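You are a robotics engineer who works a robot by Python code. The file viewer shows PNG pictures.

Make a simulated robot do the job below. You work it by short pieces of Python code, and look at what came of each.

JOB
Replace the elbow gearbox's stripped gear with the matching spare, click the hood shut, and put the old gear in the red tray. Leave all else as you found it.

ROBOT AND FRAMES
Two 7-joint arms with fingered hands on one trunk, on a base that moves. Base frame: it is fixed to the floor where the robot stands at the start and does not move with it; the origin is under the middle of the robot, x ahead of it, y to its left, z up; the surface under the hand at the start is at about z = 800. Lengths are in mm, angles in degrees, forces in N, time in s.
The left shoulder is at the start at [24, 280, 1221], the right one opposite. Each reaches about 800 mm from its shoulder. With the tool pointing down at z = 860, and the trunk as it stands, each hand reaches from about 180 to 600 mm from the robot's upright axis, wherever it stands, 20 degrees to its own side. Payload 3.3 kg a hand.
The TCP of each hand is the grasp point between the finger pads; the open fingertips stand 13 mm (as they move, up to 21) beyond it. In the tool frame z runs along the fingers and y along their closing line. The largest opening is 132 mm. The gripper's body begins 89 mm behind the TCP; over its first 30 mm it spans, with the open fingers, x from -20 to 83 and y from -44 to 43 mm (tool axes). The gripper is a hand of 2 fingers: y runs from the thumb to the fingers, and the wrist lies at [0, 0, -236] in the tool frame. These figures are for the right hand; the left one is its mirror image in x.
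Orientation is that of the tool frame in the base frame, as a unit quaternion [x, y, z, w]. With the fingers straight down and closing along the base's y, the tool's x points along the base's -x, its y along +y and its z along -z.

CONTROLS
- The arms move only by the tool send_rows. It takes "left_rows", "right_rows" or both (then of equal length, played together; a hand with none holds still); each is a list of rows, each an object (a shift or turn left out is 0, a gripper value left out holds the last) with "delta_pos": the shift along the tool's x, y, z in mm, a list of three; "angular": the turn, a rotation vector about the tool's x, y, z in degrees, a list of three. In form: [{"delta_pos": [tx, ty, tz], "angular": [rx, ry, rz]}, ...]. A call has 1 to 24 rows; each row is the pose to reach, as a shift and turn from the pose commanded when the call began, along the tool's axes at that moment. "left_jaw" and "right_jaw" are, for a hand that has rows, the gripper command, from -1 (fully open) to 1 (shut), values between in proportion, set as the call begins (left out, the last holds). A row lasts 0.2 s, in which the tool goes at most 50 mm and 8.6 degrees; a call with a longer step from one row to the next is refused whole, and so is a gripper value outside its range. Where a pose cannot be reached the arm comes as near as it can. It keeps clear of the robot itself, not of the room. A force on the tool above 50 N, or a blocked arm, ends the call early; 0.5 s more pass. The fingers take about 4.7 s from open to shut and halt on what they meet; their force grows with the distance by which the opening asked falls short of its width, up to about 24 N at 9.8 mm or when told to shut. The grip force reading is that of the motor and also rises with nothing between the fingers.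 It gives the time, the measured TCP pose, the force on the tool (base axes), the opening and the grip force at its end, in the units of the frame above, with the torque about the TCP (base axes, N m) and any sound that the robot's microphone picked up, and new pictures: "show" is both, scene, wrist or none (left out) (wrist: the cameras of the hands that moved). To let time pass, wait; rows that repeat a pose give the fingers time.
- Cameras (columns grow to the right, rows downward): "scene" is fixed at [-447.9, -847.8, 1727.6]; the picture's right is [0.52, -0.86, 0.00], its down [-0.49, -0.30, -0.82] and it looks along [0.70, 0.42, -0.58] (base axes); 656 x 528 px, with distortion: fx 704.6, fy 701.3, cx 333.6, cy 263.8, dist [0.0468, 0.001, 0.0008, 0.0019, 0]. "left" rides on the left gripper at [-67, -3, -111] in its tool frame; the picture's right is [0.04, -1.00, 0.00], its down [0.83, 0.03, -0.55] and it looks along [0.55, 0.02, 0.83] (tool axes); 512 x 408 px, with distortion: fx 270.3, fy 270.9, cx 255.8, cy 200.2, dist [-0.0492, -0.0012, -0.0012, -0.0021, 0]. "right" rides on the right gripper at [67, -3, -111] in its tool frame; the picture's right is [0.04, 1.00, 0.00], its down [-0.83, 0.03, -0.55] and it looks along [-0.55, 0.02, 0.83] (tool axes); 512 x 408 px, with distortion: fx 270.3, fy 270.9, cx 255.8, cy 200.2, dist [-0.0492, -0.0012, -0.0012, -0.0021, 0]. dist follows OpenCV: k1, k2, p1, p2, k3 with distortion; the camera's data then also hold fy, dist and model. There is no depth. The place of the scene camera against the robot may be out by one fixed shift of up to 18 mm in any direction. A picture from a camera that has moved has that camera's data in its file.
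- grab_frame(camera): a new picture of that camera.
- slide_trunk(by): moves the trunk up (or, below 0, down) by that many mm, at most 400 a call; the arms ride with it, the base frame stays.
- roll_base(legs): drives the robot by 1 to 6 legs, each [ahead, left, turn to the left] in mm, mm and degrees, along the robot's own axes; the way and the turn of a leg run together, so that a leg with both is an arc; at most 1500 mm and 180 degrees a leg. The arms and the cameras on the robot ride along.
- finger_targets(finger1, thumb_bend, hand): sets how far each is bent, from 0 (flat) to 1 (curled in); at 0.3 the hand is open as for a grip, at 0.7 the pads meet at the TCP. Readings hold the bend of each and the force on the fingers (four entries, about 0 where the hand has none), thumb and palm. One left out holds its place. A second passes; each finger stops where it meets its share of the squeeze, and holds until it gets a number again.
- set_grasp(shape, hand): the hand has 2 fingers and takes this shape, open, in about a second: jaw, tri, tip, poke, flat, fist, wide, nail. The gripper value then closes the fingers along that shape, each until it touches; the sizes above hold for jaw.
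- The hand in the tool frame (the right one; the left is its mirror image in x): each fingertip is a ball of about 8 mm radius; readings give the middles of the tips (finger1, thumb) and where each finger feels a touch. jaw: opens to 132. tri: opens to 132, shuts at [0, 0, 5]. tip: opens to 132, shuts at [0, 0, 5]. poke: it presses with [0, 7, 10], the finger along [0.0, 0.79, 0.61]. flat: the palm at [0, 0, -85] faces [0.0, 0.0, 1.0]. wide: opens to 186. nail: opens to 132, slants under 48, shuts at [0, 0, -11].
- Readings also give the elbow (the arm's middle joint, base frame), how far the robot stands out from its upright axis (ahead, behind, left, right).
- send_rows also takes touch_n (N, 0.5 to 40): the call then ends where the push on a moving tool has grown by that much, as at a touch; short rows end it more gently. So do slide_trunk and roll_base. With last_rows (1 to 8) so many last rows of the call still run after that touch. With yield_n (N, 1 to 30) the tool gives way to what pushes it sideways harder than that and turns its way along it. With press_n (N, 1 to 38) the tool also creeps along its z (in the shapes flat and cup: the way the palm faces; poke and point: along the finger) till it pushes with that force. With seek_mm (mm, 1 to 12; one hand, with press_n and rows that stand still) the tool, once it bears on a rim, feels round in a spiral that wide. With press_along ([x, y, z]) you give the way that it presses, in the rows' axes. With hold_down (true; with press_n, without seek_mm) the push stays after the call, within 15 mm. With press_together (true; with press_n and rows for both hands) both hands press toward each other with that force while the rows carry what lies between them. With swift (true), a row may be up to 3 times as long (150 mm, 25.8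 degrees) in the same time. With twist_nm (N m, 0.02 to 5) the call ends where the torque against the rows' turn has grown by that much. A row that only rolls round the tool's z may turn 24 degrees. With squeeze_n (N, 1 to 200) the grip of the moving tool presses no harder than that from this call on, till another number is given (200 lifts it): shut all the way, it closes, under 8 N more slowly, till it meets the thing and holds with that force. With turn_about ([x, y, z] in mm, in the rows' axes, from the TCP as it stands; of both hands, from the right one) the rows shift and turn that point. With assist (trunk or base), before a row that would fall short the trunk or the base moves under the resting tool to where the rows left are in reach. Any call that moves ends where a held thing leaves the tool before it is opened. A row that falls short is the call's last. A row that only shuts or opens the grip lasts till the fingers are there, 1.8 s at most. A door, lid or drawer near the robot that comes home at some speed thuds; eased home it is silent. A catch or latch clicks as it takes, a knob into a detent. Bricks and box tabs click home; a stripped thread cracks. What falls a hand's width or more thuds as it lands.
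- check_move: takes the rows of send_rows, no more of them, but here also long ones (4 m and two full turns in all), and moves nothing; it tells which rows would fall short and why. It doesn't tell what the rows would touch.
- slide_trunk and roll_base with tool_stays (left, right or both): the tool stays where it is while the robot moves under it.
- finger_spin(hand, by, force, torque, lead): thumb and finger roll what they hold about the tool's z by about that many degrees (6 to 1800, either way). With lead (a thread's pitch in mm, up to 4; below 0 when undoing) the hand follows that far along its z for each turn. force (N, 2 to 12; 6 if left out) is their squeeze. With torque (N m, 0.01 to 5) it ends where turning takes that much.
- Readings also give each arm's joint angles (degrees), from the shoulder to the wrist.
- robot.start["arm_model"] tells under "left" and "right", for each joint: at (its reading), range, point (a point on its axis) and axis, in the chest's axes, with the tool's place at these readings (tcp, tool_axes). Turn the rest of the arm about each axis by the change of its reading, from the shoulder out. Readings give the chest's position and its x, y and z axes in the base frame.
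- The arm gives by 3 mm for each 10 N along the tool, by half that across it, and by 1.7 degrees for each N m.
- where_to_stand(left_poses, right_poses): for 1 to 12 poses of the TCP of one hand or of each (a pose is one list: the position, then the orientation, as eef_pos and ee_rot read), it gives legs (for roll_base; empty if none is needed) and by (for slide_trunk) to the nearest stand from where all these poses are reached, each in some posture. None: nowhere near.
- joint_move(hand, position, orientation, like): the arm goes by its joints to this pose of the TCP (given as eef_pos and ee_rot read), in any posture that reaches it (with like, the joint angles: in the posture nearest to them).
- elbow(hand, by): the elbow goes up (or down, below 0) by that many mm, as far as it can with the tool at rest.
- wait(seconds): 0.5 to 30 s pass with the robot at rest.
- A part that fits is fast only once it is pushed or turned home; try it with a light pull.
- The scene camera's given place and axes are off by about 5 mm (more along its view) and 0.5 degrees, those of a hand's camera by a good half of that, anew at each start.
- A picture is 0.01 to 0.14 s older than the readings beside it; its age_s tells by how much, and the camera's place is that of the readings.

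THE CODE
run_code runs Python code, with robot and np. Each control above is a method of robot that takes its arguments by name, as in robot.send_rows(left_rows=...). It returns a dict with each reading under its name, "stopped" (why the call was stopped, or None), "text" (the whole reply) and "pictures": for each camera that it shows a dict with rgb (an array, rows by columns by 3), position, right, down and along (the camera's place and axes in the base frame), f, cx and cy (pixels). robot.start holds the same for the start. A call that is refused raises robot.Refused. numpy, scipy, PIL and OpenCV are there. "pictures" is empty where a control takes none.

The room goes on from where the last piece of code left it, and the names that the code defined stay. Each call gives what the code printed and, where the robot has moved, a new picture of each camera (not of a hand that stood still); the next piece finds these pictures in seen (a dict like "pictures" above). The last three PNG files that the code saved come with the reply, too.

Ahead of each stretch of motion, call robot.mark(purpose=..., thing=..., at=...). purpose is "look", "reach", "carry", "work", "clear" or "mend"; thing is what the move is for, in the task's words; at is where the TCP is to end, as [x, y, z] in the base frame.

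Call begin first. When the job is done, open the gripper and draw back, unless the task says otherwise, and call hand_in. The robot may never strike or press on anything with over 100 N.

Request:
begin()

```text
The code runs in /workdir/runs/start0.
time: 0.0
left_eef_pos: [346.6, -4.8, 1071.0]
left_ee_rot: [0.0, 1.0, 0.001, -0.001]
left_ft_force: [-0.2, 0.3, 0.7]
left_moment: [-0.04, -0.01, -0.02]
left_width: 131.9
left_grip_force: 0.1
left_shape: jaw
left_bend: [0.3, 0.3]
left_finger forces: [0.0, 0.0, 0.0, 0.1, 0.0, 0.0]
left_fingertips: [[-0.8, 73.9, 4.8], [-0.3, -75.8, 5.0]]
left_joint angles: [125.6, -11.8, -99.9, 77.7, -80.5, 36.4, -90.3]
left_elbow: [258.4, 194.6, 1377.1]
right_eef_pos: [386.9, -414.8, 1025.5]
right_ee_rot: [0.0, 1.0, 0.001, 0.001]
right_ft_force: [-0.6, 0.4, -0.4]
right_moment: [0.01, 0.03, 0.0]
right_width: 131.9
right_grip_force: 0.1
right_shape: jaw
right_bend: [0.3, 0.3]
right_finger forces: [0.0, 0.1, 0.0, 0.0, 0.1, 0.0]
right_fingertips: [[-0.3, 74.3, 5.3], [0.1, -74.1, 4.7]]
right_joint angles: [131.1, 50.5, -125.9, 96.8, -83.9, 23.4, 39.7]
right_elbow: [188.8, -491.5, 1339.6]
trunk travel left (down, up): [-502.0, 259.0]
robot x, y, heading: [-4.7, -1.8, -0.2]
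stands out: [438.0, 282.0, 339.0, 568.0]
chest position: [7.4, -2.1, 1220.4]
chest axes: [[0.9997, 0.0, -0.0228], [0.0, 1.0, 0.0021], [0.0228, -0.0021, 0.9997]]
at 0 s; pictures: scene, right, left
```

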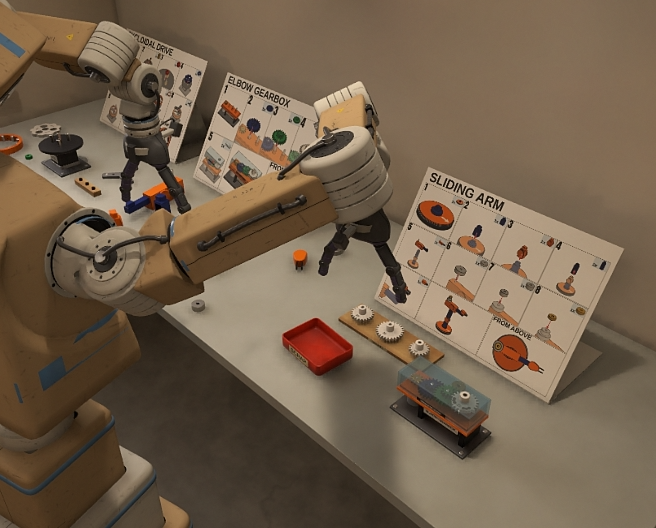

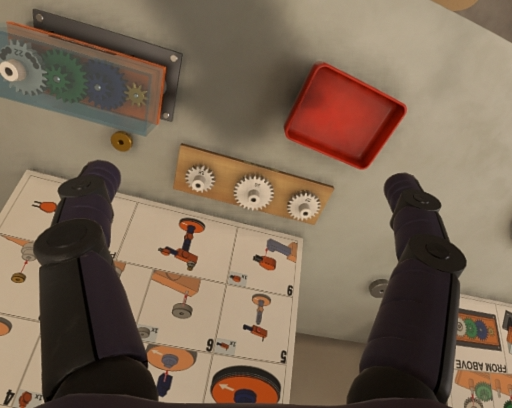

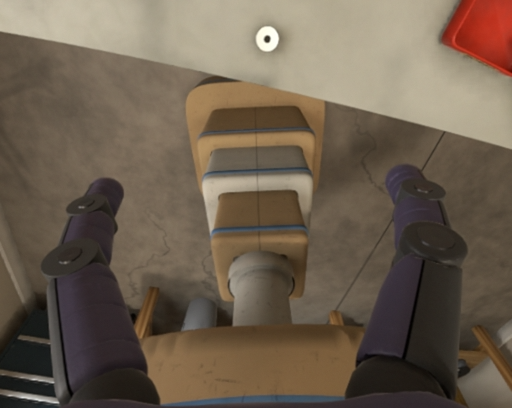

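```python
import cv2, numpy as np
from PIL import Image
print(robot.start.keys())
P=robot.start['pictures']
for k,v in P.items():
    print(k,{a:b for a,b in v.items() if a!='rgb'})
def crop(pic,box,name,s=5):
    im=pic['rgb'] if isinstance(pic,dict) else pic
    x0,y0,x1,y1=box
    c=cv2.resize(np.ascontiguousarray(im[y0:y1,x0:x1]),None,fx=s,fy=s,interpolation=cv2.INTER_CUBIC)
    Image.fromarray(c).save(name)
crop(P['scene'],(320,280,520,470),'a.png',5)
crop(P['right'],(0,0,200,160),'b.png',5)
crop(P['scene'],(180,60,340,210),'c.png',6)
print(robot.start['arm_model'])
```

```text
dict_keys(['stopped', 'text', 'time', 'left_eef_pos', 'left_ee_rot', 'left_ft_force', 'left_moment', 'left_width', 'left_grip_force', 'left_shape', 'left_bend', 'left_finger forces', 'left_fingertips', 'left_joint angles', 'left_elbow', 'right_eef_pos', 'right_ee_rot', 'right_ft_force', 'right_moment', 'right_width', 'right_grip_force', 'right_shape', 'right_bend', 'right_finger forces', 'right_fingertips', 'right_joint angles', 'right_elbow', 'trunk travel left (down, up)', 'robot x, y, heading', 'stands out', 'chest position', 'chest axes', 'pictures', 'arm_model'])
scene {'position': array([-447.9, -847.8, 1727.6]), 'right': array([ 0.5151, -0.8571,  0.    ]), 'down': array([-0.4936, -0.2966, -0.8175]), 'along': array([ 0.7007,  0.4211, -0.5759]), 'f': 704.6, 'cx': 333.6, 'cy': 263.8, 'fy': 701.3, 'dist': array([0.0468, 0.001 , 0.0008, 0.0019, 0.    ]), 'model': 'radial', 'age_s': 0.115}
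right {'position': array([ 318.8, -416.9, 1138. ]), 'right': array([-0.0403,  0.9992,  0.0016]), 'down': array([0.8328, 0.0327, 0.5527]), 'along': array([ 0.5522,  0.0237, -0.8334]), 'f': 270.3, 'cx': 255.8, 'cy': 200.2, 'fy': 270.9, 'dist': array([-0.0492, -0.0012, -0.0012, -0.0021,  0.    ]), 'model': 'radial', 'age_s': 0.032}
left {'position': array([ 413.3,   -7.1, 1182.2]), 'right': array([-0.0412, -0.9992, -0.0019]), 'down': array([-0.8327,  0.0334,  0.5527]), 'along': array([-0.5522,  0.0243, -0.8333]), 'f': 270.3, 'cx': 255.8, 'cy': 200.2, 'fy': 270.9, 'dist': array([-0.0492, -0.0012, -0.0012, -0.0021,  0.    ]), 'model': 'radial', 'age_s': 0.046}
{'left': {'at': [125.56, -11.84, -99.86, 77.68, -80.5, 36.41, -90.33], 'range': [[-66.0, 170.0], [-23.0, 147.0], [-147.0, 147.0], [2.0, 144.0], [-84.0, 84.0], [-115.0, 115.0], [-172.0, 172.0]], 'point': [[15.6, 216.8, 0.4], [15.6, 282.8, 0.3], [85.0, 265.0, 50.3], [245.0, 196.1, 159.8], [288.5, 1.0, 152.0], [332.0, 1.1, 96.1], [333.4, 0.9, 41.1]], 'axis': [[0.0, -1.0, 0.0021], [-0.5845, 0.0018, 0.8114], [-0.7941, 0.204, -0.5725], [0.6044, 0.1659, -0.7792], [-0.7895, -0.0064, -0.6137], [-0.0057, 1.0, -0.0032], [-0.0253, 0.0031, 0.9997]], 'slides': [False, False, False, False, False, False, False], 'tcp': [338.0, 0.4, -140.2], 'tool_axes': [[-0.9997, 0.0, -0.0253], [0.0, 1.0, -0.0031], [0.0253, -0.0031, -0.9997]]}, 'right': {'at': [131.06, 50.5, -125.92, 96.77, -83.89, 23.42, 39.7], 'range': [[-66.0, 170.0], [-23.0, 147.0], [-147.0, 147.0], [2.0, 144.0], [-84.0, 84.0], [-115.0, 115.0], [-172.0, 172.0]], 'point': [[15.6, -211.5, 1.4], [15.6, -277.6, 1.5], [57.3, -344.9, 38.3], [179.0, -487.5, 123.3], [352.6, -388.1, 119.3], [372.3, -410.0, 54.9], [373.7, -410.2, 0.0]], 'axis': [[0.0, -1.0, 0.0021], [0.6596, -0.0016, -0.7516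], [0.4781, -0.7707, 0.4213], [-0.1939, 0.3752, 0.9064], [0.5757, -0.7046, 0.4148], [0.7692, 0.6388, 0.0176], [0.0256, -0.0034, -0.9997]], 'slides': [False, False, False, False, False, False, False], 'tcp': [378.3, -410.8, -181.3], 'tool_axes': [[-0.9997, 0.0, -0.0256], [0.0, 1.0, -0.0034], [0.0256, -0.0034, -0.9997]]}}
at 0 s; pictures: a.png, b.png, c.png
```

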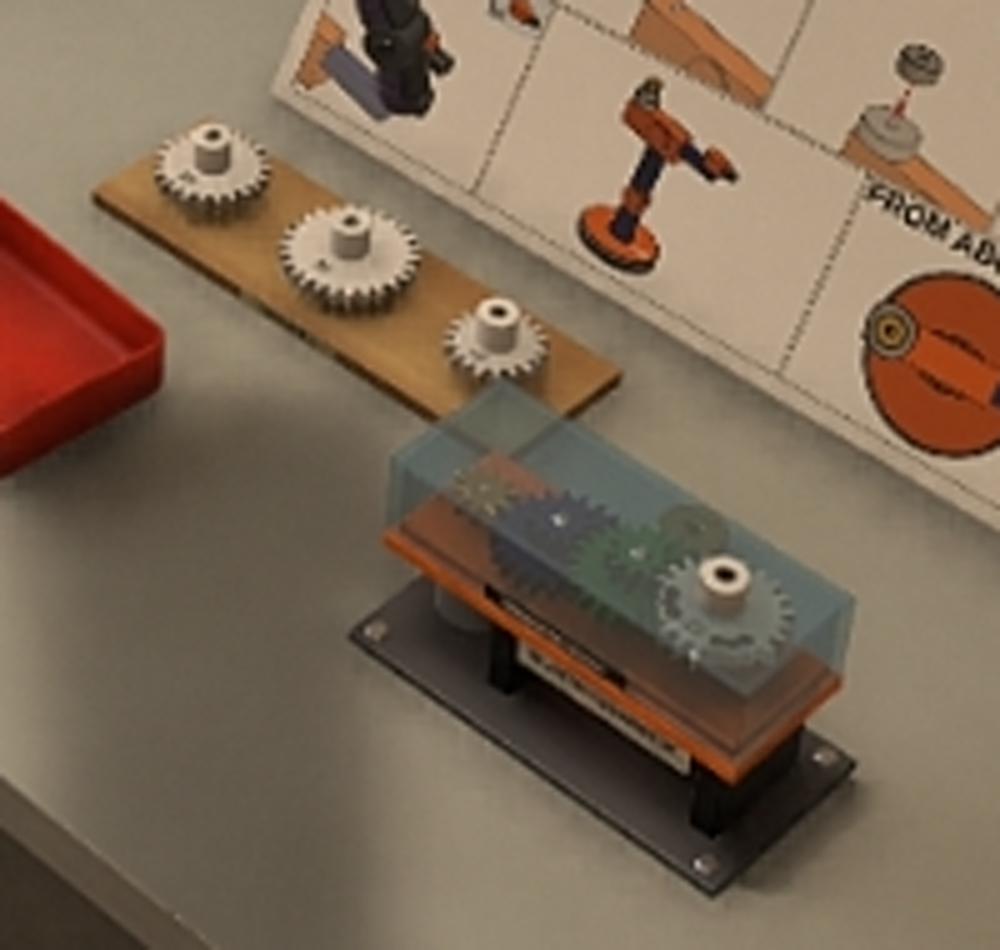

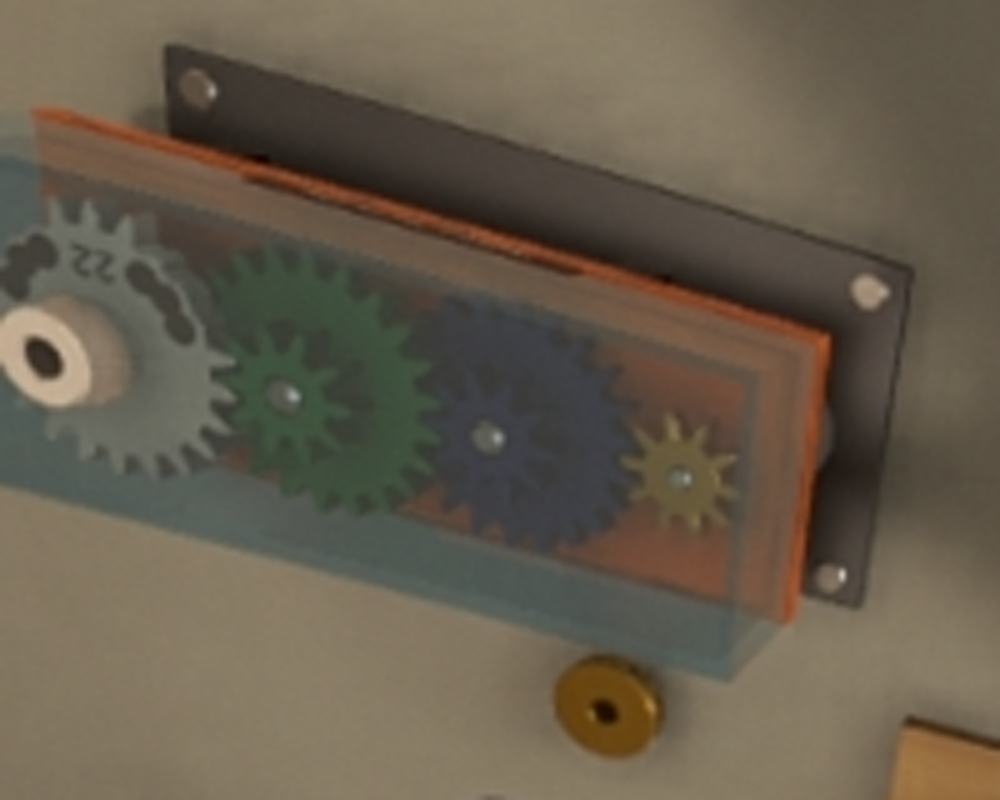

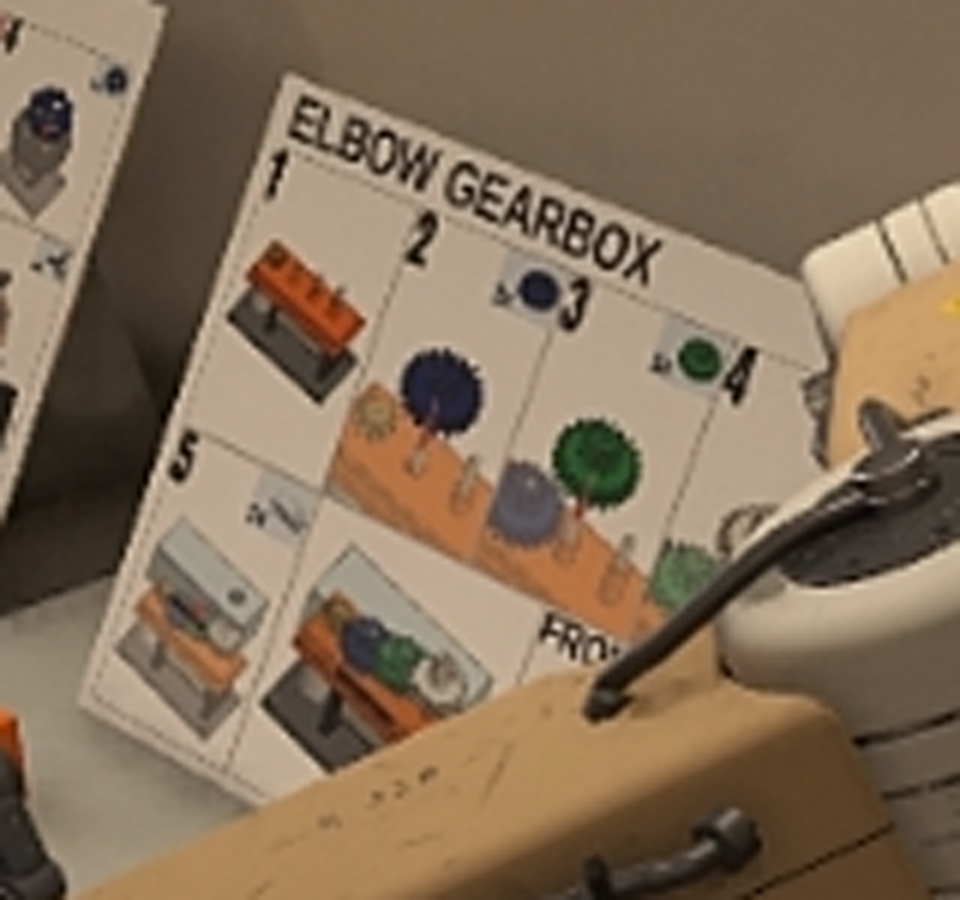

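```python
def grab(cam,n=8):
    ims=[]
    for i in range(n):
        r=robot.grab_frame(camera=cam)
        p=r['pictures'][cam]
        ims.append(p['rgb'].astype(np.float32))
    p=dict(p); p['rgb']=np.clip(np.mean(ims,0),0,255).astype(np.uint8)
    return p
S0=grab('scene'); R0=grab('right'); L0=grab('left',2)
crop(R0,(165,135,345,235),'a.png',7)
crop(S0,(380,345,500,465),'b.png',9)
crop(R0,(440,280,512,408),'c.png',7)
```

```text
at 0 s; pictures: a.png, b.png, c.png
```

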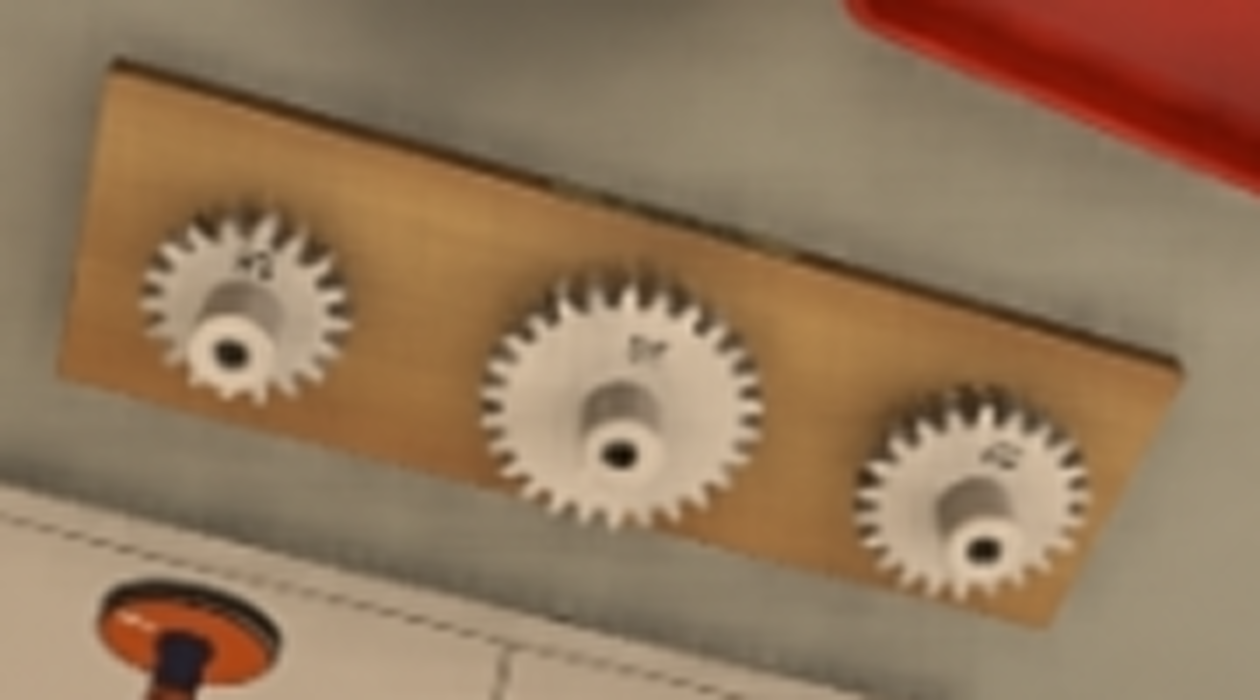

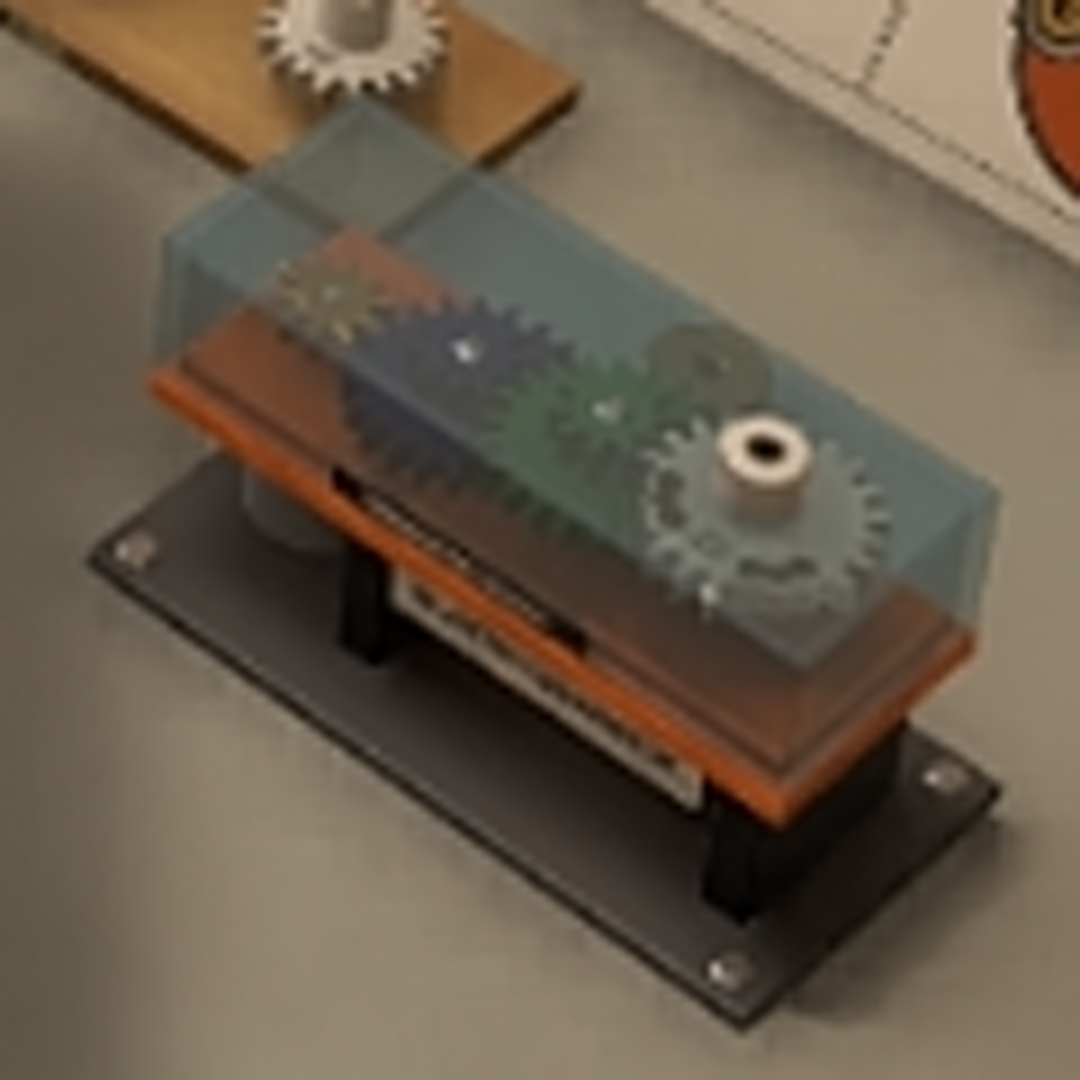

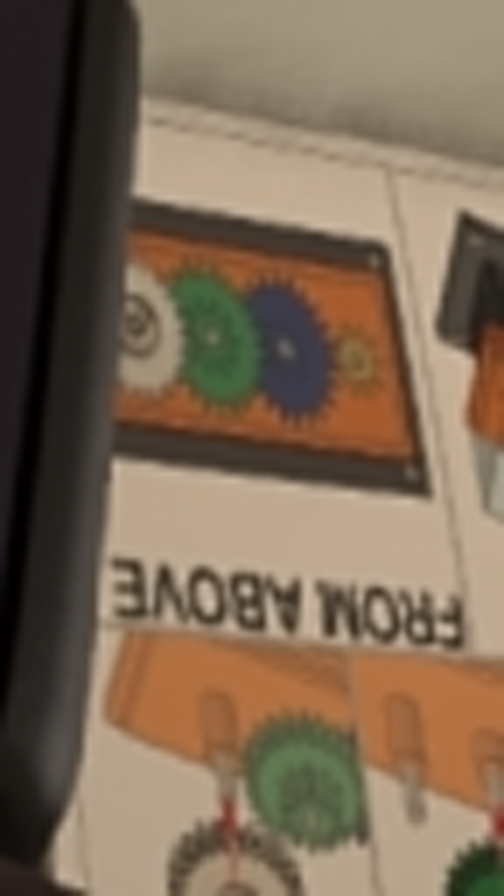

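```python
from scipy.spatial.transform import Rotation as Rot
from scipy.optimize import least_squares
np.set_printoptions(precision=2,suppress=True,linewidth=150)
def Kof(p): return np.array([[p['f'],0,p['cx']],[0,p['fy'],p['cy']],[0,0,1.]])
def Rof(p): return np.array([p['right'],p['down'],p['along']])
def ray(p,uv):
    n=cv2.undistortPoints(np.array([[uv]],float),Kof(p),np.array(p['dist']))[0,0]
    d=Rof(p).T@np.array([n[0],n[1],1.]); return np.array(p['position'],float),d/np.linalg.norm(d)
def proj(p,X):
    X=np.atleast_2d(np.array(X,float))
    c=(X-p['position'])@Rof(p).T
    uv,_=cv2.projectPoints(c,np.zeros(3),np.zeros(3),Kof(p),np.array(p['dist']))
    return uv[:,0,:]
def onz(p,uv,z):
    o,d=ray(p,uv); return o+d*(z-o[2])/d[2]
def tri(obs):
    A=np.zeros((3,3));b=np.zeros(3);rs=[]
    for p,uv in obs:
        o,d=ray(p,uv);M=np.eye(3)-np.outer(d,d);A+=M;b+=M@o;rs.append((o,M))
    X=np.linalg.solve(A,b)
    return X,[float(np.round(np.linalg.norm(M@(X-o)),1)) for o,M in rs]
def un(c,box,s): return ((c[0]+.5)/s-.5+box[0],(c[1]+.5)/s-.5+box[1])
sb=lambda c:un(c,(380,345),9); sa=lambda c:un(c,(320,280),5)
rb=lambda c:un(c,(0,0),5); ra=lambda c:un(c,(165,135),7)
pts={'hub':(sb((765,450)),rb((43,357))),
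'base_nl':(sb((85,560)),rb((915,270))),
'base_nr':(sb((742,1022)),rb((165,47))),
'scr_nl':(sb((135,550)),rb((870,293))),
'scr_nr':(sb((730,968)),rb((198,89))),
'or_nl':(sb((150,375)),rb((830,338))),
'or_nr':(sb((785,795)),rb((33,112))),
'hood_fl':(sb((365,95)),rb((730,683))),
'hood_nl':(sb((165,238)),rb((765,372))),
'blue':(sb((467,350)),rb((488,437))),
'green':(sb((608,410)),rb((285,395))),
'pin':(sb((332,295)),rb((682,479))),
'brass':(sb((710,362)),rb((604,712))),
's18':(sa((498,312)),ra((231,353))),
's26':(sa((350,220)),ra((620,455))),
's22':(sa((212,134)),ra((984,550))),
'brd_nl':(sa((93,194)),ra((1185,372))),
'brd_fr':(sa((622,374)),ra((57,375))),
}
for k,(a,b) in pts.items():
    X,e=tri([(S0,a),(R0,b)]); print(k,X,e)
```

```text
hub [ 352.27 -614.34  905.1 ] [3.3, 3.3]
base_nl [ 345.63 -489.37  813.42] [5.1, 5.1]
base_nr [ 306.2  -639.9   814.96] [4.3, 4.3]
scr_nl [ 349.65 -498.19  817.76] [5.4, 5.4]
scr_nr [ 313.98 -633.84  817.55] [4.0, 4.0]
or_nl [ 353.53 -496.03  860.41] [4.5, 4.5]
or_nr [ 317.77 -637.08  861.25] [3.2, 3.2]
hood_fl [ 407.15 -511.77  898.63] [4.0, 4.0]
hood_nl [ 354.01 -496.82  896.49] [4.5, 4.5]
blue [ 367.55 -552.55  885.27] [4.3, 4.3]
green [ 359.84 -582.98  892.36] [4.0, 4.0]
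pin [ 375.81 -522.09  876.93] [4.6, 4.6]
brass [ 443.42 -573.76  827.85] [3.0, 3.0]
s18 [ 482.34 -477.54  856.29] [3.9, 3.9]
s26 [ 496.81 -409.5   861.03] [4.9, 4.9]
s22 [ 512.74 -342.14  863.63] [6.0, 6.0]
brd_nl [ 504.63 -293.68  815.18] [6.4, 6.4]
brd_fr [ 507.22 -518.74  825.28] [3.6, 3.6]
at 0 s; pictures: none, as the robot has not moved
```

```python
crop(S0,(180,280,370,390),'a.png',6)
crop(R0,(270,50,420,180),'b.png',6)
crop(L0,(240,0,512,100),'c.png',5)
```

```text
at 0 s; pictures: a.png, b.png, c.png
```

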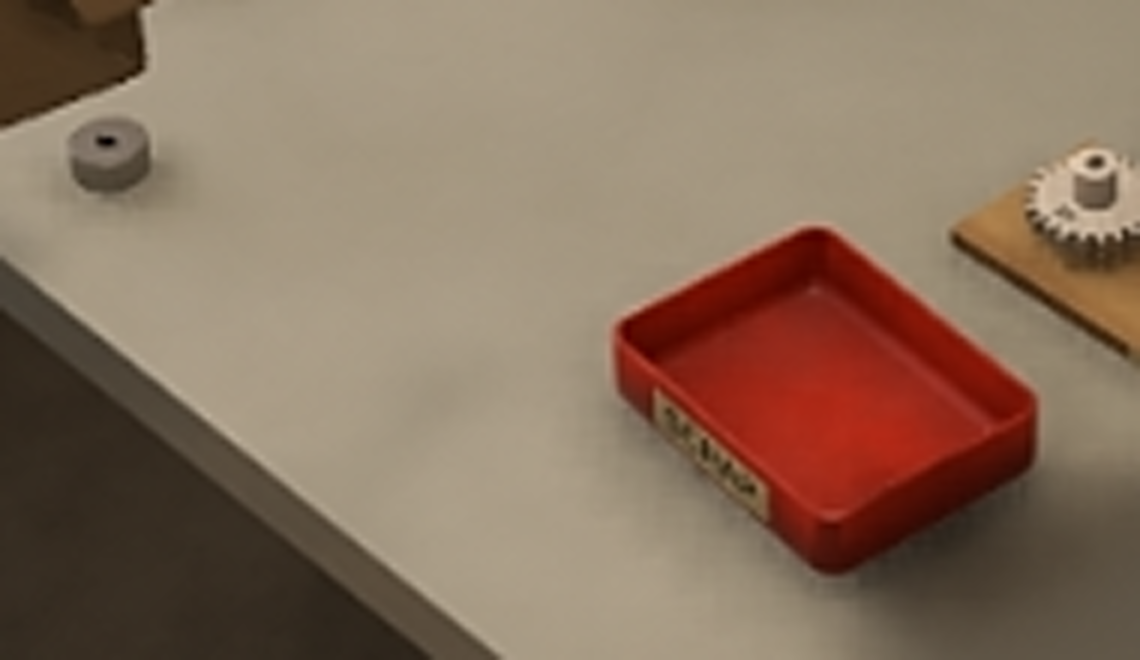

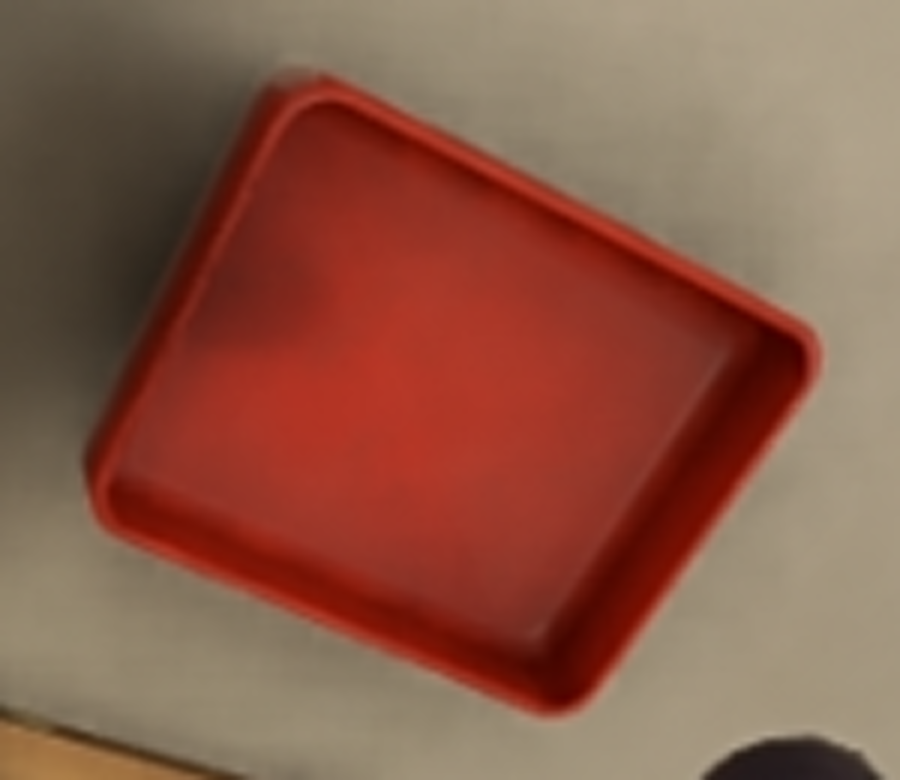

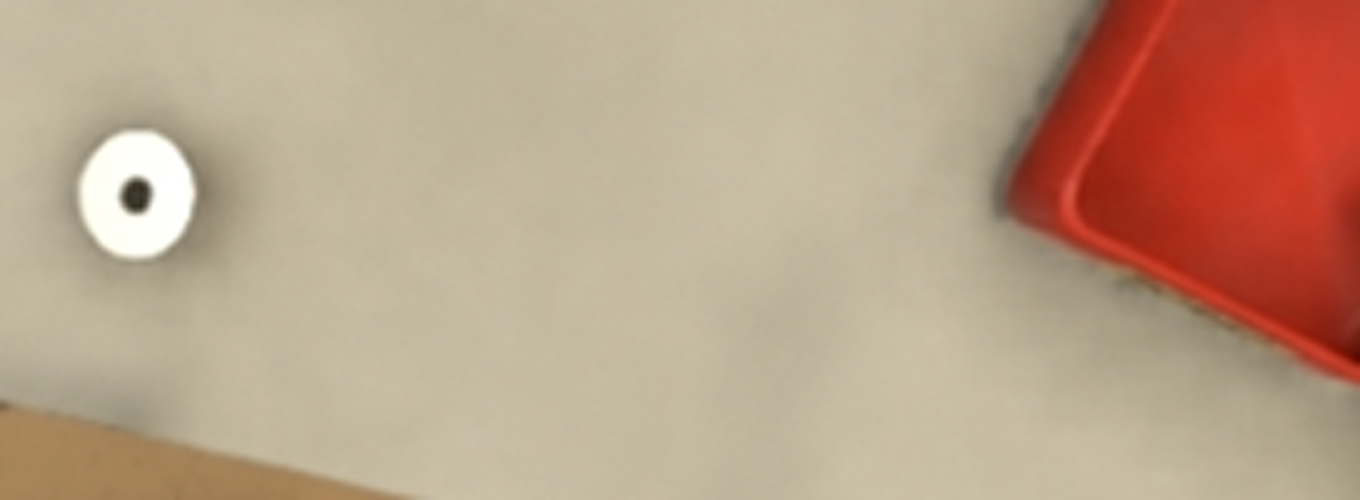

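```python
def pose(r,h='right'): return np.array(r[h+'_eef_pos'],float),Rot.from_quat(r[h+'_ee_rot'])
def tips(r,h='right'):
    p,R=pose(r,h); return p+R.apply(np.array(r[h+'_fingertips']))
st=robot.start
print(tips(st),proj(S0,tips(st))); print(tips(st,'left'),proj(S0,tips(st,'left')))
crop(S0,(305,235,425,315),'a.png',9)
crop(S0,(105,160,205,230),'b.png',9)
```

```text
[[ 387.21 -340.49 1020.35]
 [ 386.81 -488.89 1020.65]] [[330.88 272.81]
 [409.11 300.33]]
[[ 347.39   69.11 1066.35]
 [ 346.89  -80.59 1065.85]] [[132.93 198.02]
 [194.83 219.91]]
at 0 s; pictures: a.png, b.png
```

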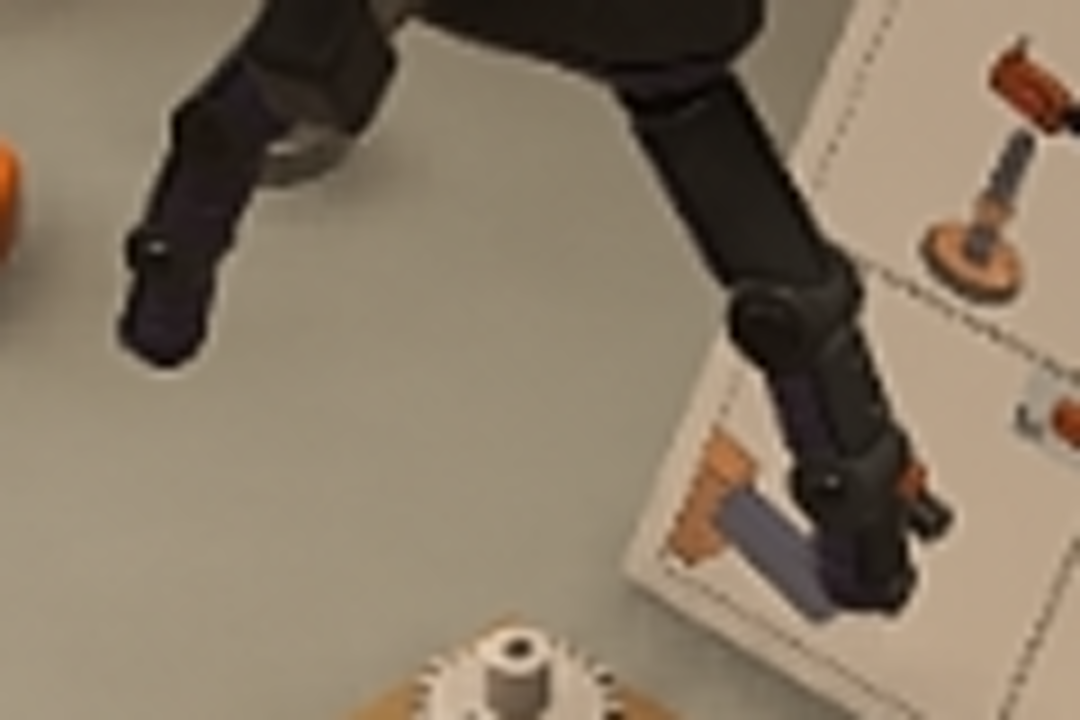

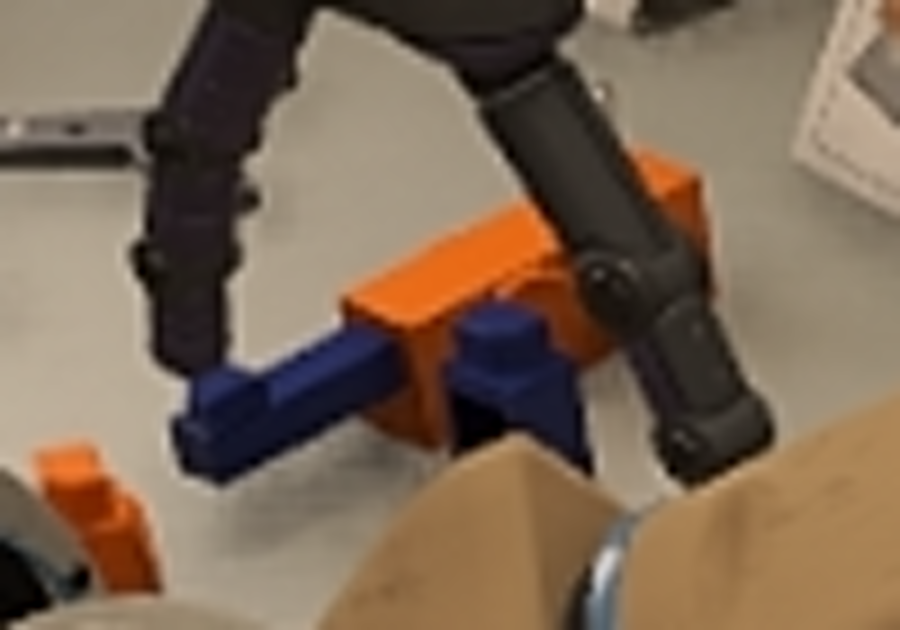

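```python
obs={k:[('S0',a),('R0',b)] for k,(a,b) in pts.items() if not k.startswith('brd')}
obs['spacer']=[('S0',un((107,141),(180,280),6)),('L0',un((137,195),(240,0),5))]
obs['tray_nl']=[('S0',un((620,330),(180,280),6)),('R0',un((812,352),(270,50),6)),('L0',un((1070,215),(240,0),5))]
obs['tray_nr']=[('S0',un((832,522),(180,280),6)),('R0',un((308,92),(270,50),6))]
obs['tray_fr']=[('S0',un((1035,400),(180,280),6)),('R0',un((102,508),(270,50),6))]
obs['tray_fl']=[('S0',un((816,230),(180,280),6)),('R0',un((566,708),(270,50),6))]
known=[('S0',un((163,325),(305,235),9),tips(st)[0]),('S0',un((868,570),(305,235),9),tips(st)[1]),('S0',un((190,338),(105,160),9),tips(st,'left')[0]),
('R0',(402.5,190),tips(st)[0]),('R0',(102,178),tips(st)[1])]
print(proj(R0,tips(st)))
views={'S0':S0,'R0':R0,'L0':L0}
def adj(p,c):
    q=dict(p);R=Rof(p)
    q['position']=np.array(p['position'])+R.T@c[:3]
    R2=Rot.from_rotvec(np.radians(c[3:])).as_matrix()@R
    q['right'],q['down'],q['along']=R2
    return q
def bundle(verbose=True):
    names=list(obs)
    X0=np.array([tri([(views[v],uv) for v,uv in obs[k]])[0] for k in names])
    def unpack(x): return {'S':x[:6],'R':x[6:12],'L':x[12:18]},x[18:].reshape(-1,3)
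    def res(x):
        c,X=unpack(x);V={k:adj(v,c[k[0]]) for k,v in views.items()};r=[]
        for k,Xk in zip(names,X):
            for v,uv in obs[k]: r+=list((proj(V[v],Xk)[0]-uv)/0.4)
        for v,uv,Xk in known: r+=list((proj(V[v],Xk)[0]-uv)/(0.8 if v[0]=='S' else 2.))
        r+=list(c['S']/[10,10,10,.4,.4,.4])+list(c['R']/[2,2,3,.25,.25,.25])+list(c['L']/[2,2,3,.25,.25,.25])
        return np.array(r)
    s=least_squares(res,np.r_[np.zeros(18),X0.ravel()],loss='soft_l1')
    c,X=unpack(s.x)
    if verbose:
        print(c,np.sqrt(np.mean(s.fun**2)))
        for k,Xk in zip(names,X): print(k,Xk)
    return c,dict(zip(names,X))
cal,W=bundle()
```

```text
[[397.44 189.35]
 [106.23 178.95]]
{'S': array([ 7.47, -0.18, -5.77,  0.18, -0.27, -0.25]), 'R': array([-0.45, -0.11,  3.85,  0.02, -0.1 ,  0.07]), 'L': array([ 1.64, -0.83, -1.78, -0.11, -0.13, -0.08])} 0.4077897895066402
hub [ 358.63 -624.42  893.77]
base_nl [ 352.05 -495.67  801.14]
base_nr [ 311.28 -649.57  803.17]
scr_nl [ 356.44 -504.92  805.18]
scr_nr [ 319.19 -643.35  805.58]
or_nl [ 360.22 -502.47  848.18]
or_nr [ 322.73 -646.71  849.97]
hood_fl [ 417.31 -519.33  884.05]
hood_nl [ 360.92 -503.54  884.53]
blue [ 375.11 -561.12  872.69]
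green [ 366.88 -592.37  880.4 ]
pin [ 383.9  -529.75  863.75]
brass [ 454.27 -582.79  811.52]
s18 [ 498.49 -483.51  836.32]
s26 [ 516.8  -411.71  837.77]
s22 [ 535.36 -340.13  838.77]
spacer [400.05 -22.21 811.28]
tray_nl [ 392.84 -243.36  827.28]
tray_nr [ 354.4  -346.74  824.2 ]
tray_fr [ 429.57 -375.96  829.35]
tray_fl [ 470.15 -270.75  825.45]
at 0 s; pictures: none, as the robot has not moved
```

```python
def rect(p,O,ex,ey,w,h,s=8):
    xs=(np.arange(int(w*s))+.5)/s; ys=(np.arange(int(h*s))+.5)/s
    G=np.array(O,float)+xs[None,:,None]*np.array(ex)+ys[:,None,None]*np.array(ey)
    c=(G.reshape(-1,3)-p['position'])@Rof(p).T
    x=c[:,0]/c[:,2];y=c[:,1]/c[:,2];k1,k2,p1,p2,k3=p['dist'];r2=x*x+y*y
    rad=1+k1*r2+k2*r2*r2
    u_=p['f']*(x*rad+2*p1*x*y+p2*(r2+2*x*x))+p['cx']; v_=p['fy']*(y*rad+p1*(r2+2*y*y)+2*p2*x*y)+p['cy']
    return cv2.remap(p['rgb'],u_.reshape(G.shape[:2]).astype(np.float32),v_.reshape(G.shape[:2]).astype(np.float32),cv2.INTER_CUBIC)
S0b=grab('scene',24)
Sc=adj(S0b,cal['S'])
a=np.radians(14.7); U=np.array([-np.sin(a),-np.cos(a),0]); Vv=np.array([np.cos(a),-np.sin(a),0]); Z=np.array([0,0,1.])
Image.fromarray(rect(Sc,np.array([360.5,-503,870]),U,-Z,150,50,7)).save('a.png')
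def Rdown(yaw): return Rot.from_euler('z',yaw,degrees=True)*Rot.from_quat([0,1,0,0])
def rows_to(p0,R0_,poses):
    return [{'delta_pos':[float(t) for t in R0_.inv().apply(np.array(p)-p0)],'angular':[float(t) for t in (R0_.inv()*R).as_rotvec(degrees=True)]} for p,R in poses]
p0,Rr=pose(st)
RB=Rdown(75.3)
seq=[(370,-583,930),(370,-583,882),(370,-583,950),(335,-730,940),(335,-730,835),(335,-730,920),(359,-624,920),(359,-624,892),(359,-624,940),(412,-309,900),(412,-309,835),(412,-309,880),(535,-340,880),(535,-340,837),(535,-340,900),(359,-624,940)]
r=robot.check_move(right_rows=rows_to(p0,Rr,[(p,RB) for p in seq]))
print(r['text'])
Image.fromarray(rect(Sc,np.array([700,-150,800]),[0,-1,0],[-1,0,0],800,550,1.5)).save('b.png')
```

```text
right hand would fall short: row 4, 5, 6, 7 (row 4: joint 3 at its end (1 is at the shoulder); short by 55.0 mm and 0.0 degrees; another posture of the arm reaches the last pose; with assist the robot looks for a place from which the rows are in reach)
right fingertips at the last pose, as now bent (base frame): [[285.0, -605.0, 938.0], [428.0, -642.0, 938.0]]
at 0 s; pictures: scene, a.png, b.png
```

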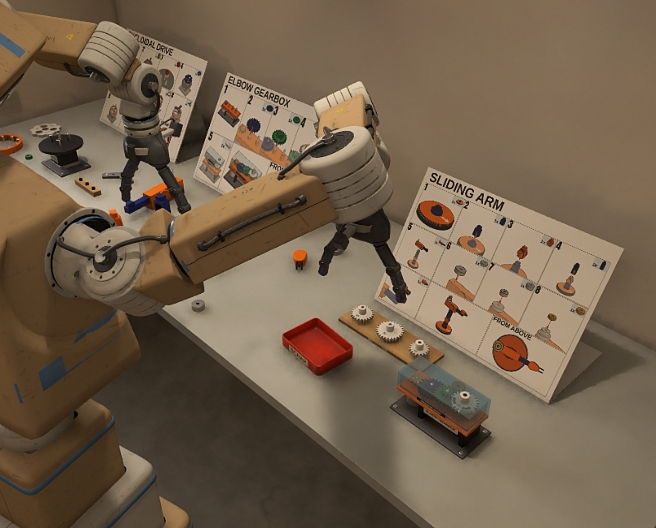

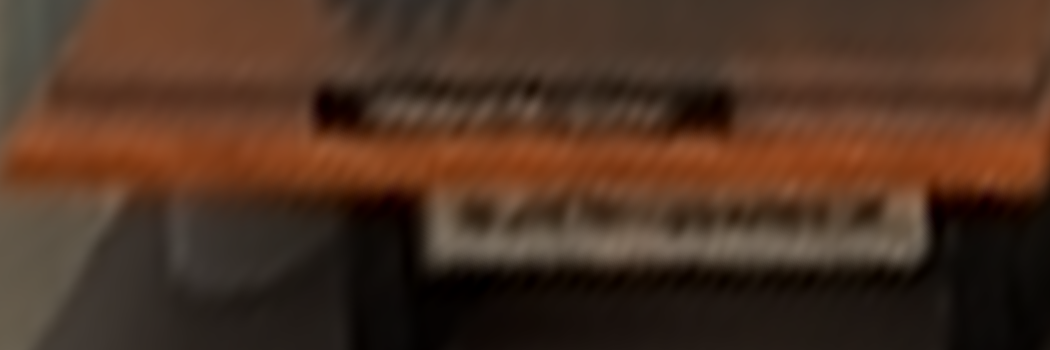

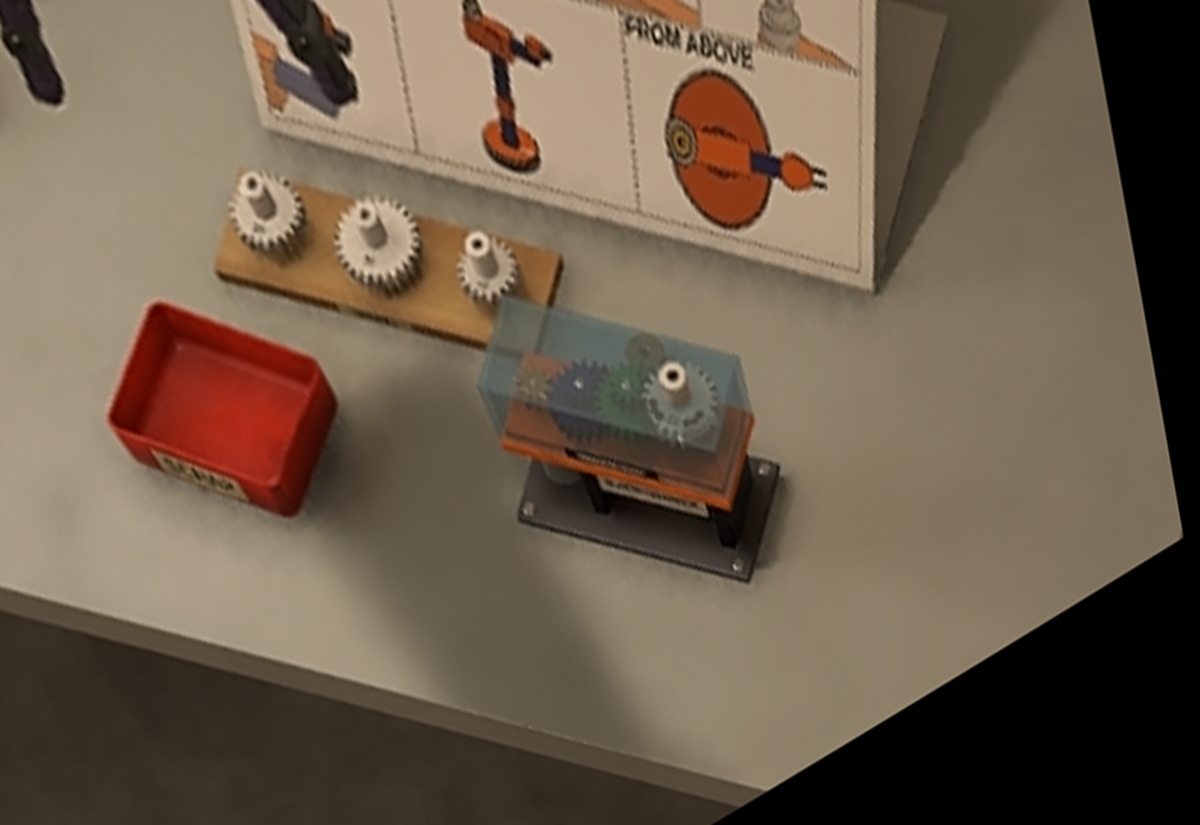

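```python
seq=[(370,-583,930),(370,-583,882),(370,-583,945),(303,-437,930),(303,-437,833),(303,-437,900),(359,-624,930),(359,-624,892),(359,-624,940),(412,-309,900),(412,-309,835),(412,-309,880),(535,-340,880),(535,-340,837),(535,-340,900),(359,-624,940),(359,-624,892)]
for n in (2,3,7,8,14,17):
    r=robot.check_move(right_rows=rows_to(p0,Rr,[(p,RB) for p in seq[:n]]))
    print(n,seq[n-1],r['text'])
q=list(RB.as_quat())
print(robot.where_to_stand(right_poses=[list(map(float,p))+q for p in [(370,-583,882),(359,-624,892),(359,-624,945),(535,-340,837),(303,-437,833)]])['text'])
```

```text
2 (370, -583, 882) every row is in reach
right fingertips at the last pose, as now bent (base frame): [[296.0, -564.0, 880.0], [439.0, -601.0, 880.0]]
3 (370, -583, 945) every row is in reach
right fingertips at the last pose, as now bent (base frame): [[296.0, -564.0, 943.0], [439.0, -601.0, 943.0]]
7 (359, -624, 930) every row is in reach
right fingertips at the last pose, as now bent (base frame): [[285.0, -605.0, 928.0], [428.0, -642.0, 928.0]]
8 (359, -624, 892) every row is in reach
right fingertips at the last pose, as now bent (base frame): [[285.0, -605.0, 890.0], [428.0, -642.0, 890.0]]
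14 (535, -340, 837) every row is in reach
right fingertips at the last pose, as now bent (base frame): [[461.0, -321.0, 834.0], [604.0, -358.0, 834.0]]
17 (359, -624, 892) every row is in reach
right fingertips at the last pose, as now bent (base frame): [[285.0, -605.0, 890.0], [428.0, -642.0, 890.0]]
legs: [[75.0, 0.0, 0.0]]
by: -100.0
at 0 s; pictures: scene
```

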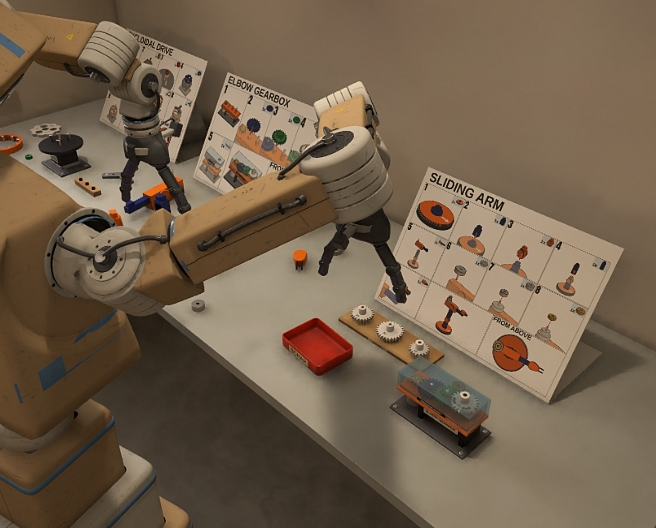

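```python
AM=st['arm_model']['right']
def fk(q,chest,axes):
    T=np.eye(4); ptsj=[]
    for i in range(7):
        ptsj.append((T@np.r_[AM['point'][i],1])[:3])
        Rj=Rot.from_rotvec(np.radians(q[i]-AM['at'][i])*np.array(AM['axis'][i])).as_matrix()
        Tj=np.eye(4);Tj[:3,:3]=Rj;Tj[:3,3]=np.array(AM['point'][i])-Rj@np.array(AM['point'][i]);T=T@Tj
    A=np.array(axes).T
    return chest+A@(T@np.r_[AM['tcp'],1])[:3],Rot.from_matrix(A@T[:3,:3]@np.array(AM['tool_axes']).T),[chest+A@p for p in ptsj]
rng=np.array(AM['range'])
def ik(p,R,q0,chest,axes):
    def res(q):
        pp,RR,_=fk(q,chest,axes)
        m=np.minimum(q-rng[:,0],rng[:,1]-q)
        return np.r_[pp-p,5*(RR.inv()*R).as_rotvec(degrees=True),0.5*np.exp(-m/12),0.001*(q-q0)]
    s=least_squares(res,np.clip(q0,rng[:,0]+.1,rng[:,1]-.1),bounds=(rng[:,0],rng[:,1]))
    return s.x,np.linalg.norm(s.fun[:3]),np.minimum(s.x-rng[:,0],rng[:,1]-s.x).min()
ch=np.array(st['chest position']);ax=st['chest axes']
for sh in [(0,0,0),(0,0,-60),(0,-150,0),(30,-150,0)]:
    print('shift',sh)
    q=np.array(st['right_joint angles'])
    for p in [(370,-583,882),(359,-624,892),(359,-624,945),(303,-437,833),(535,-340,837)]:
        q,e,m=ik(np.array(p),RB,q,ch+sh,ax); print(p,q.round(0),round(e,1),round(m,1))
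```

```text
shift (0, 0, 0)
(370, -583, 882) [ 106.   61. -129.   64.  -69.   17.  -72.] 0.0 14.5
(359, -624, 892) [ 105.   61. -130.   52.  -71.   22.  -83.] 0.0 12.7
(359, -624, 945) [ 116.   60. -137.   53.  -78.   25.  -84.] 0.0 6.3
(303, -437, 833) [ 100.   68. -123.  110.  -65.   -5.  -36.] 0.0 18.9
(535, -340, 837) [  87.    7. -147.   23.  -54.   48.  -41.] 0.7 0.0
shift (0, 0, -60)
(370, -583, 882) [ 119.   60. -136.   66.  -76.   21.  -73.] 0.0 7.7
(359, -624, 892) [ 118.   59. -138.   53.  -78.   25.  -85.] 0.0 5.5
(359, -624, 945) [ 126.   55. -145.   49.  -84.   31.  -89.] 0.0 0.0
(303, -437, 833) [ 117.   69. -130.  115.  -72.    2.  -32.] 0.0 12.0
(535, -340, 837) [  95.    9. -143.   27.  -64.   47.  -47.] 0.0 4.3
shift (0, -150, 0)
(370, -583, 882) [ 109.   57. -127.   97.  -67.    7.  -37.] 0.0 16.7
(359, -624, 892) [ 113.   62. -129.   95.  -70.    8.  -45.] 0.0 14.2
(359, -624, 945) [ 125.   61. -134.   97.  -75.   14.  -44.] 0.0 9.4
(303, -437, 833) [  98.   42. -123.  121.  -62.   -9.   -0.] 0.0 21.7
(535, -340, 837) [  88.   -9. -147.   24.  -53.   47.  -24.] 3.2 0.0
shift (30, -150, 0)
(370, -583, 882) [ 111.   62. -128.  106.  -69.    4.  -34.] 0.0 15.5
(359, -624, 892) [ 116.   68. -130.  103.  -72.    5.  -43.] 0.0 12.4
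(359, -624, 945) [ 130.   67. -136.  105.  -77.   11.  -42.] 0.0 7.1
(303, -437, 833) [  98.   43. -124.  128.  -63.  -13.    4.] 0.0 16.2
(535, -340, 837) [  91.   -0. -127.   41.  -64.   27.  -28.] 0.0 20.1
at 0 s; pictures: none, as the robot has not moved
```

```python
from scipy.interpolate import CubicSpline
last=st
def show(r):
    p,R=pose(r)
    e=(R*Rot.from_quat([0,1,0,0]).inv()).as_euler('ZYX',degrees=True)
    print('t',r['time'],'pos',p,'ypr',e,'F',r['right_ft_force'],'M',r['right_moment'],'w',r['right_width'],'g',r['right_grip_force'],'stop',r['stopped'])
    print('  tips',r['right_fingertips'],'ff',r['right_finger forces'],'q',r['right_joint angles'],'chest',r['chest position'])
    for l in r['text'].split('\n'):
        k=l.split(':')[0]
        if k not in st: print('  >>',l)
def jaw(w): return float(np.clip(1-w/66.,-1,1))
def ease(n):
    t=np.arange(1,n+1)/n; return 0.35*t+0.65*(1-np.cos(np.pi*t))/2
def path(p0,way,n,rad=25):
    P_=[np.array(p0,float)]+[np.array(w,float) for w in way]; D=[P_[0]]
    for i in range(1,len(P_)-1):
        a_,b_,c_=P_[i-1:i+2]
        l1=np.linalg.norm(b_-a_);l2=np.linalg.norm(c_-b_)
        s=b_+(a_-b_)/l1*min(rad,l1/2); e=b_+(c_-b_)/l2*min(rad,l2/2)
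        for t in np.linspace(0,1,12): D.append((1-t)**2*s+2*t*(1-t)*b_+t*t*e)
    D.append(P_[-1]);D=np.array(D);L=np.r_[0,np.cumsum(np.linalg.norm(np.diff(D,axis=0),axis=1)+1e-9)]
    return np.array([np.interp(ease(n)*L[-1],L,D[:,k]) for k in range(3)]).T
def go(way,R=None,n=8,rad=25,hold=0,check=False,rfrac=1.0,**kw):
    global last
    p0,Ra=pose(last); R=Ra if R is None else R
    ps=path(p0,way,n,rad); rv=(Ra.inv()*R).as_rotvec()
    m=max(1,int(round(n*rfrac))); fr=np.r_[0.5*ease(m)+0.5*np.arange(1,m+1)/m,np.ones(n-m)]
    rows=rows_to(p0,Ra,[(p,Ra*Rot.from_rotvec(rv*f)) for p,f in zip(ps,fr)])
    rows+= [rows[-1]]*hold
    if check: print(robot.check_move(right_rows=rows)['text']); return
    last=robot.send_rows(right_rows=rows,**kw); show(last); return last
robot.mark(purpose='reach',thing="elbow gearbox's hood",at=[370,-583,882])
go([(370,-583,925)],RB,n=12,right_jaw=jaw(88))
R1=grab('right'); S1=grab('scene',4); r1=last
crop(R1,(100,0,412,300),'a.png',4)
```

```text
t 3.7 pos [ 368.2 -582.1  926.3] ypr [75.21  0.18  0.14] F [0.5, 0.9, -1.1] M [-0.02, 0.02, 0.0] w 87.6 g 0.0 stop None
  tips [[0.1, 51.6, 5.3], [-0.5, -52.6, 5.5]] ff [0.0, 0.0, 0.0, 0.1, 0.0, 0.0] q [120.2, 62.0, -137.7, 70.5, -73.9, 19.1, -69.5] chest [8.3, -2.8, 1219.8]
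  >> right joints allow a turn about the tool's z of: [240.0, -100.0]
at 4 s; pictures: scene, right, a.png
```

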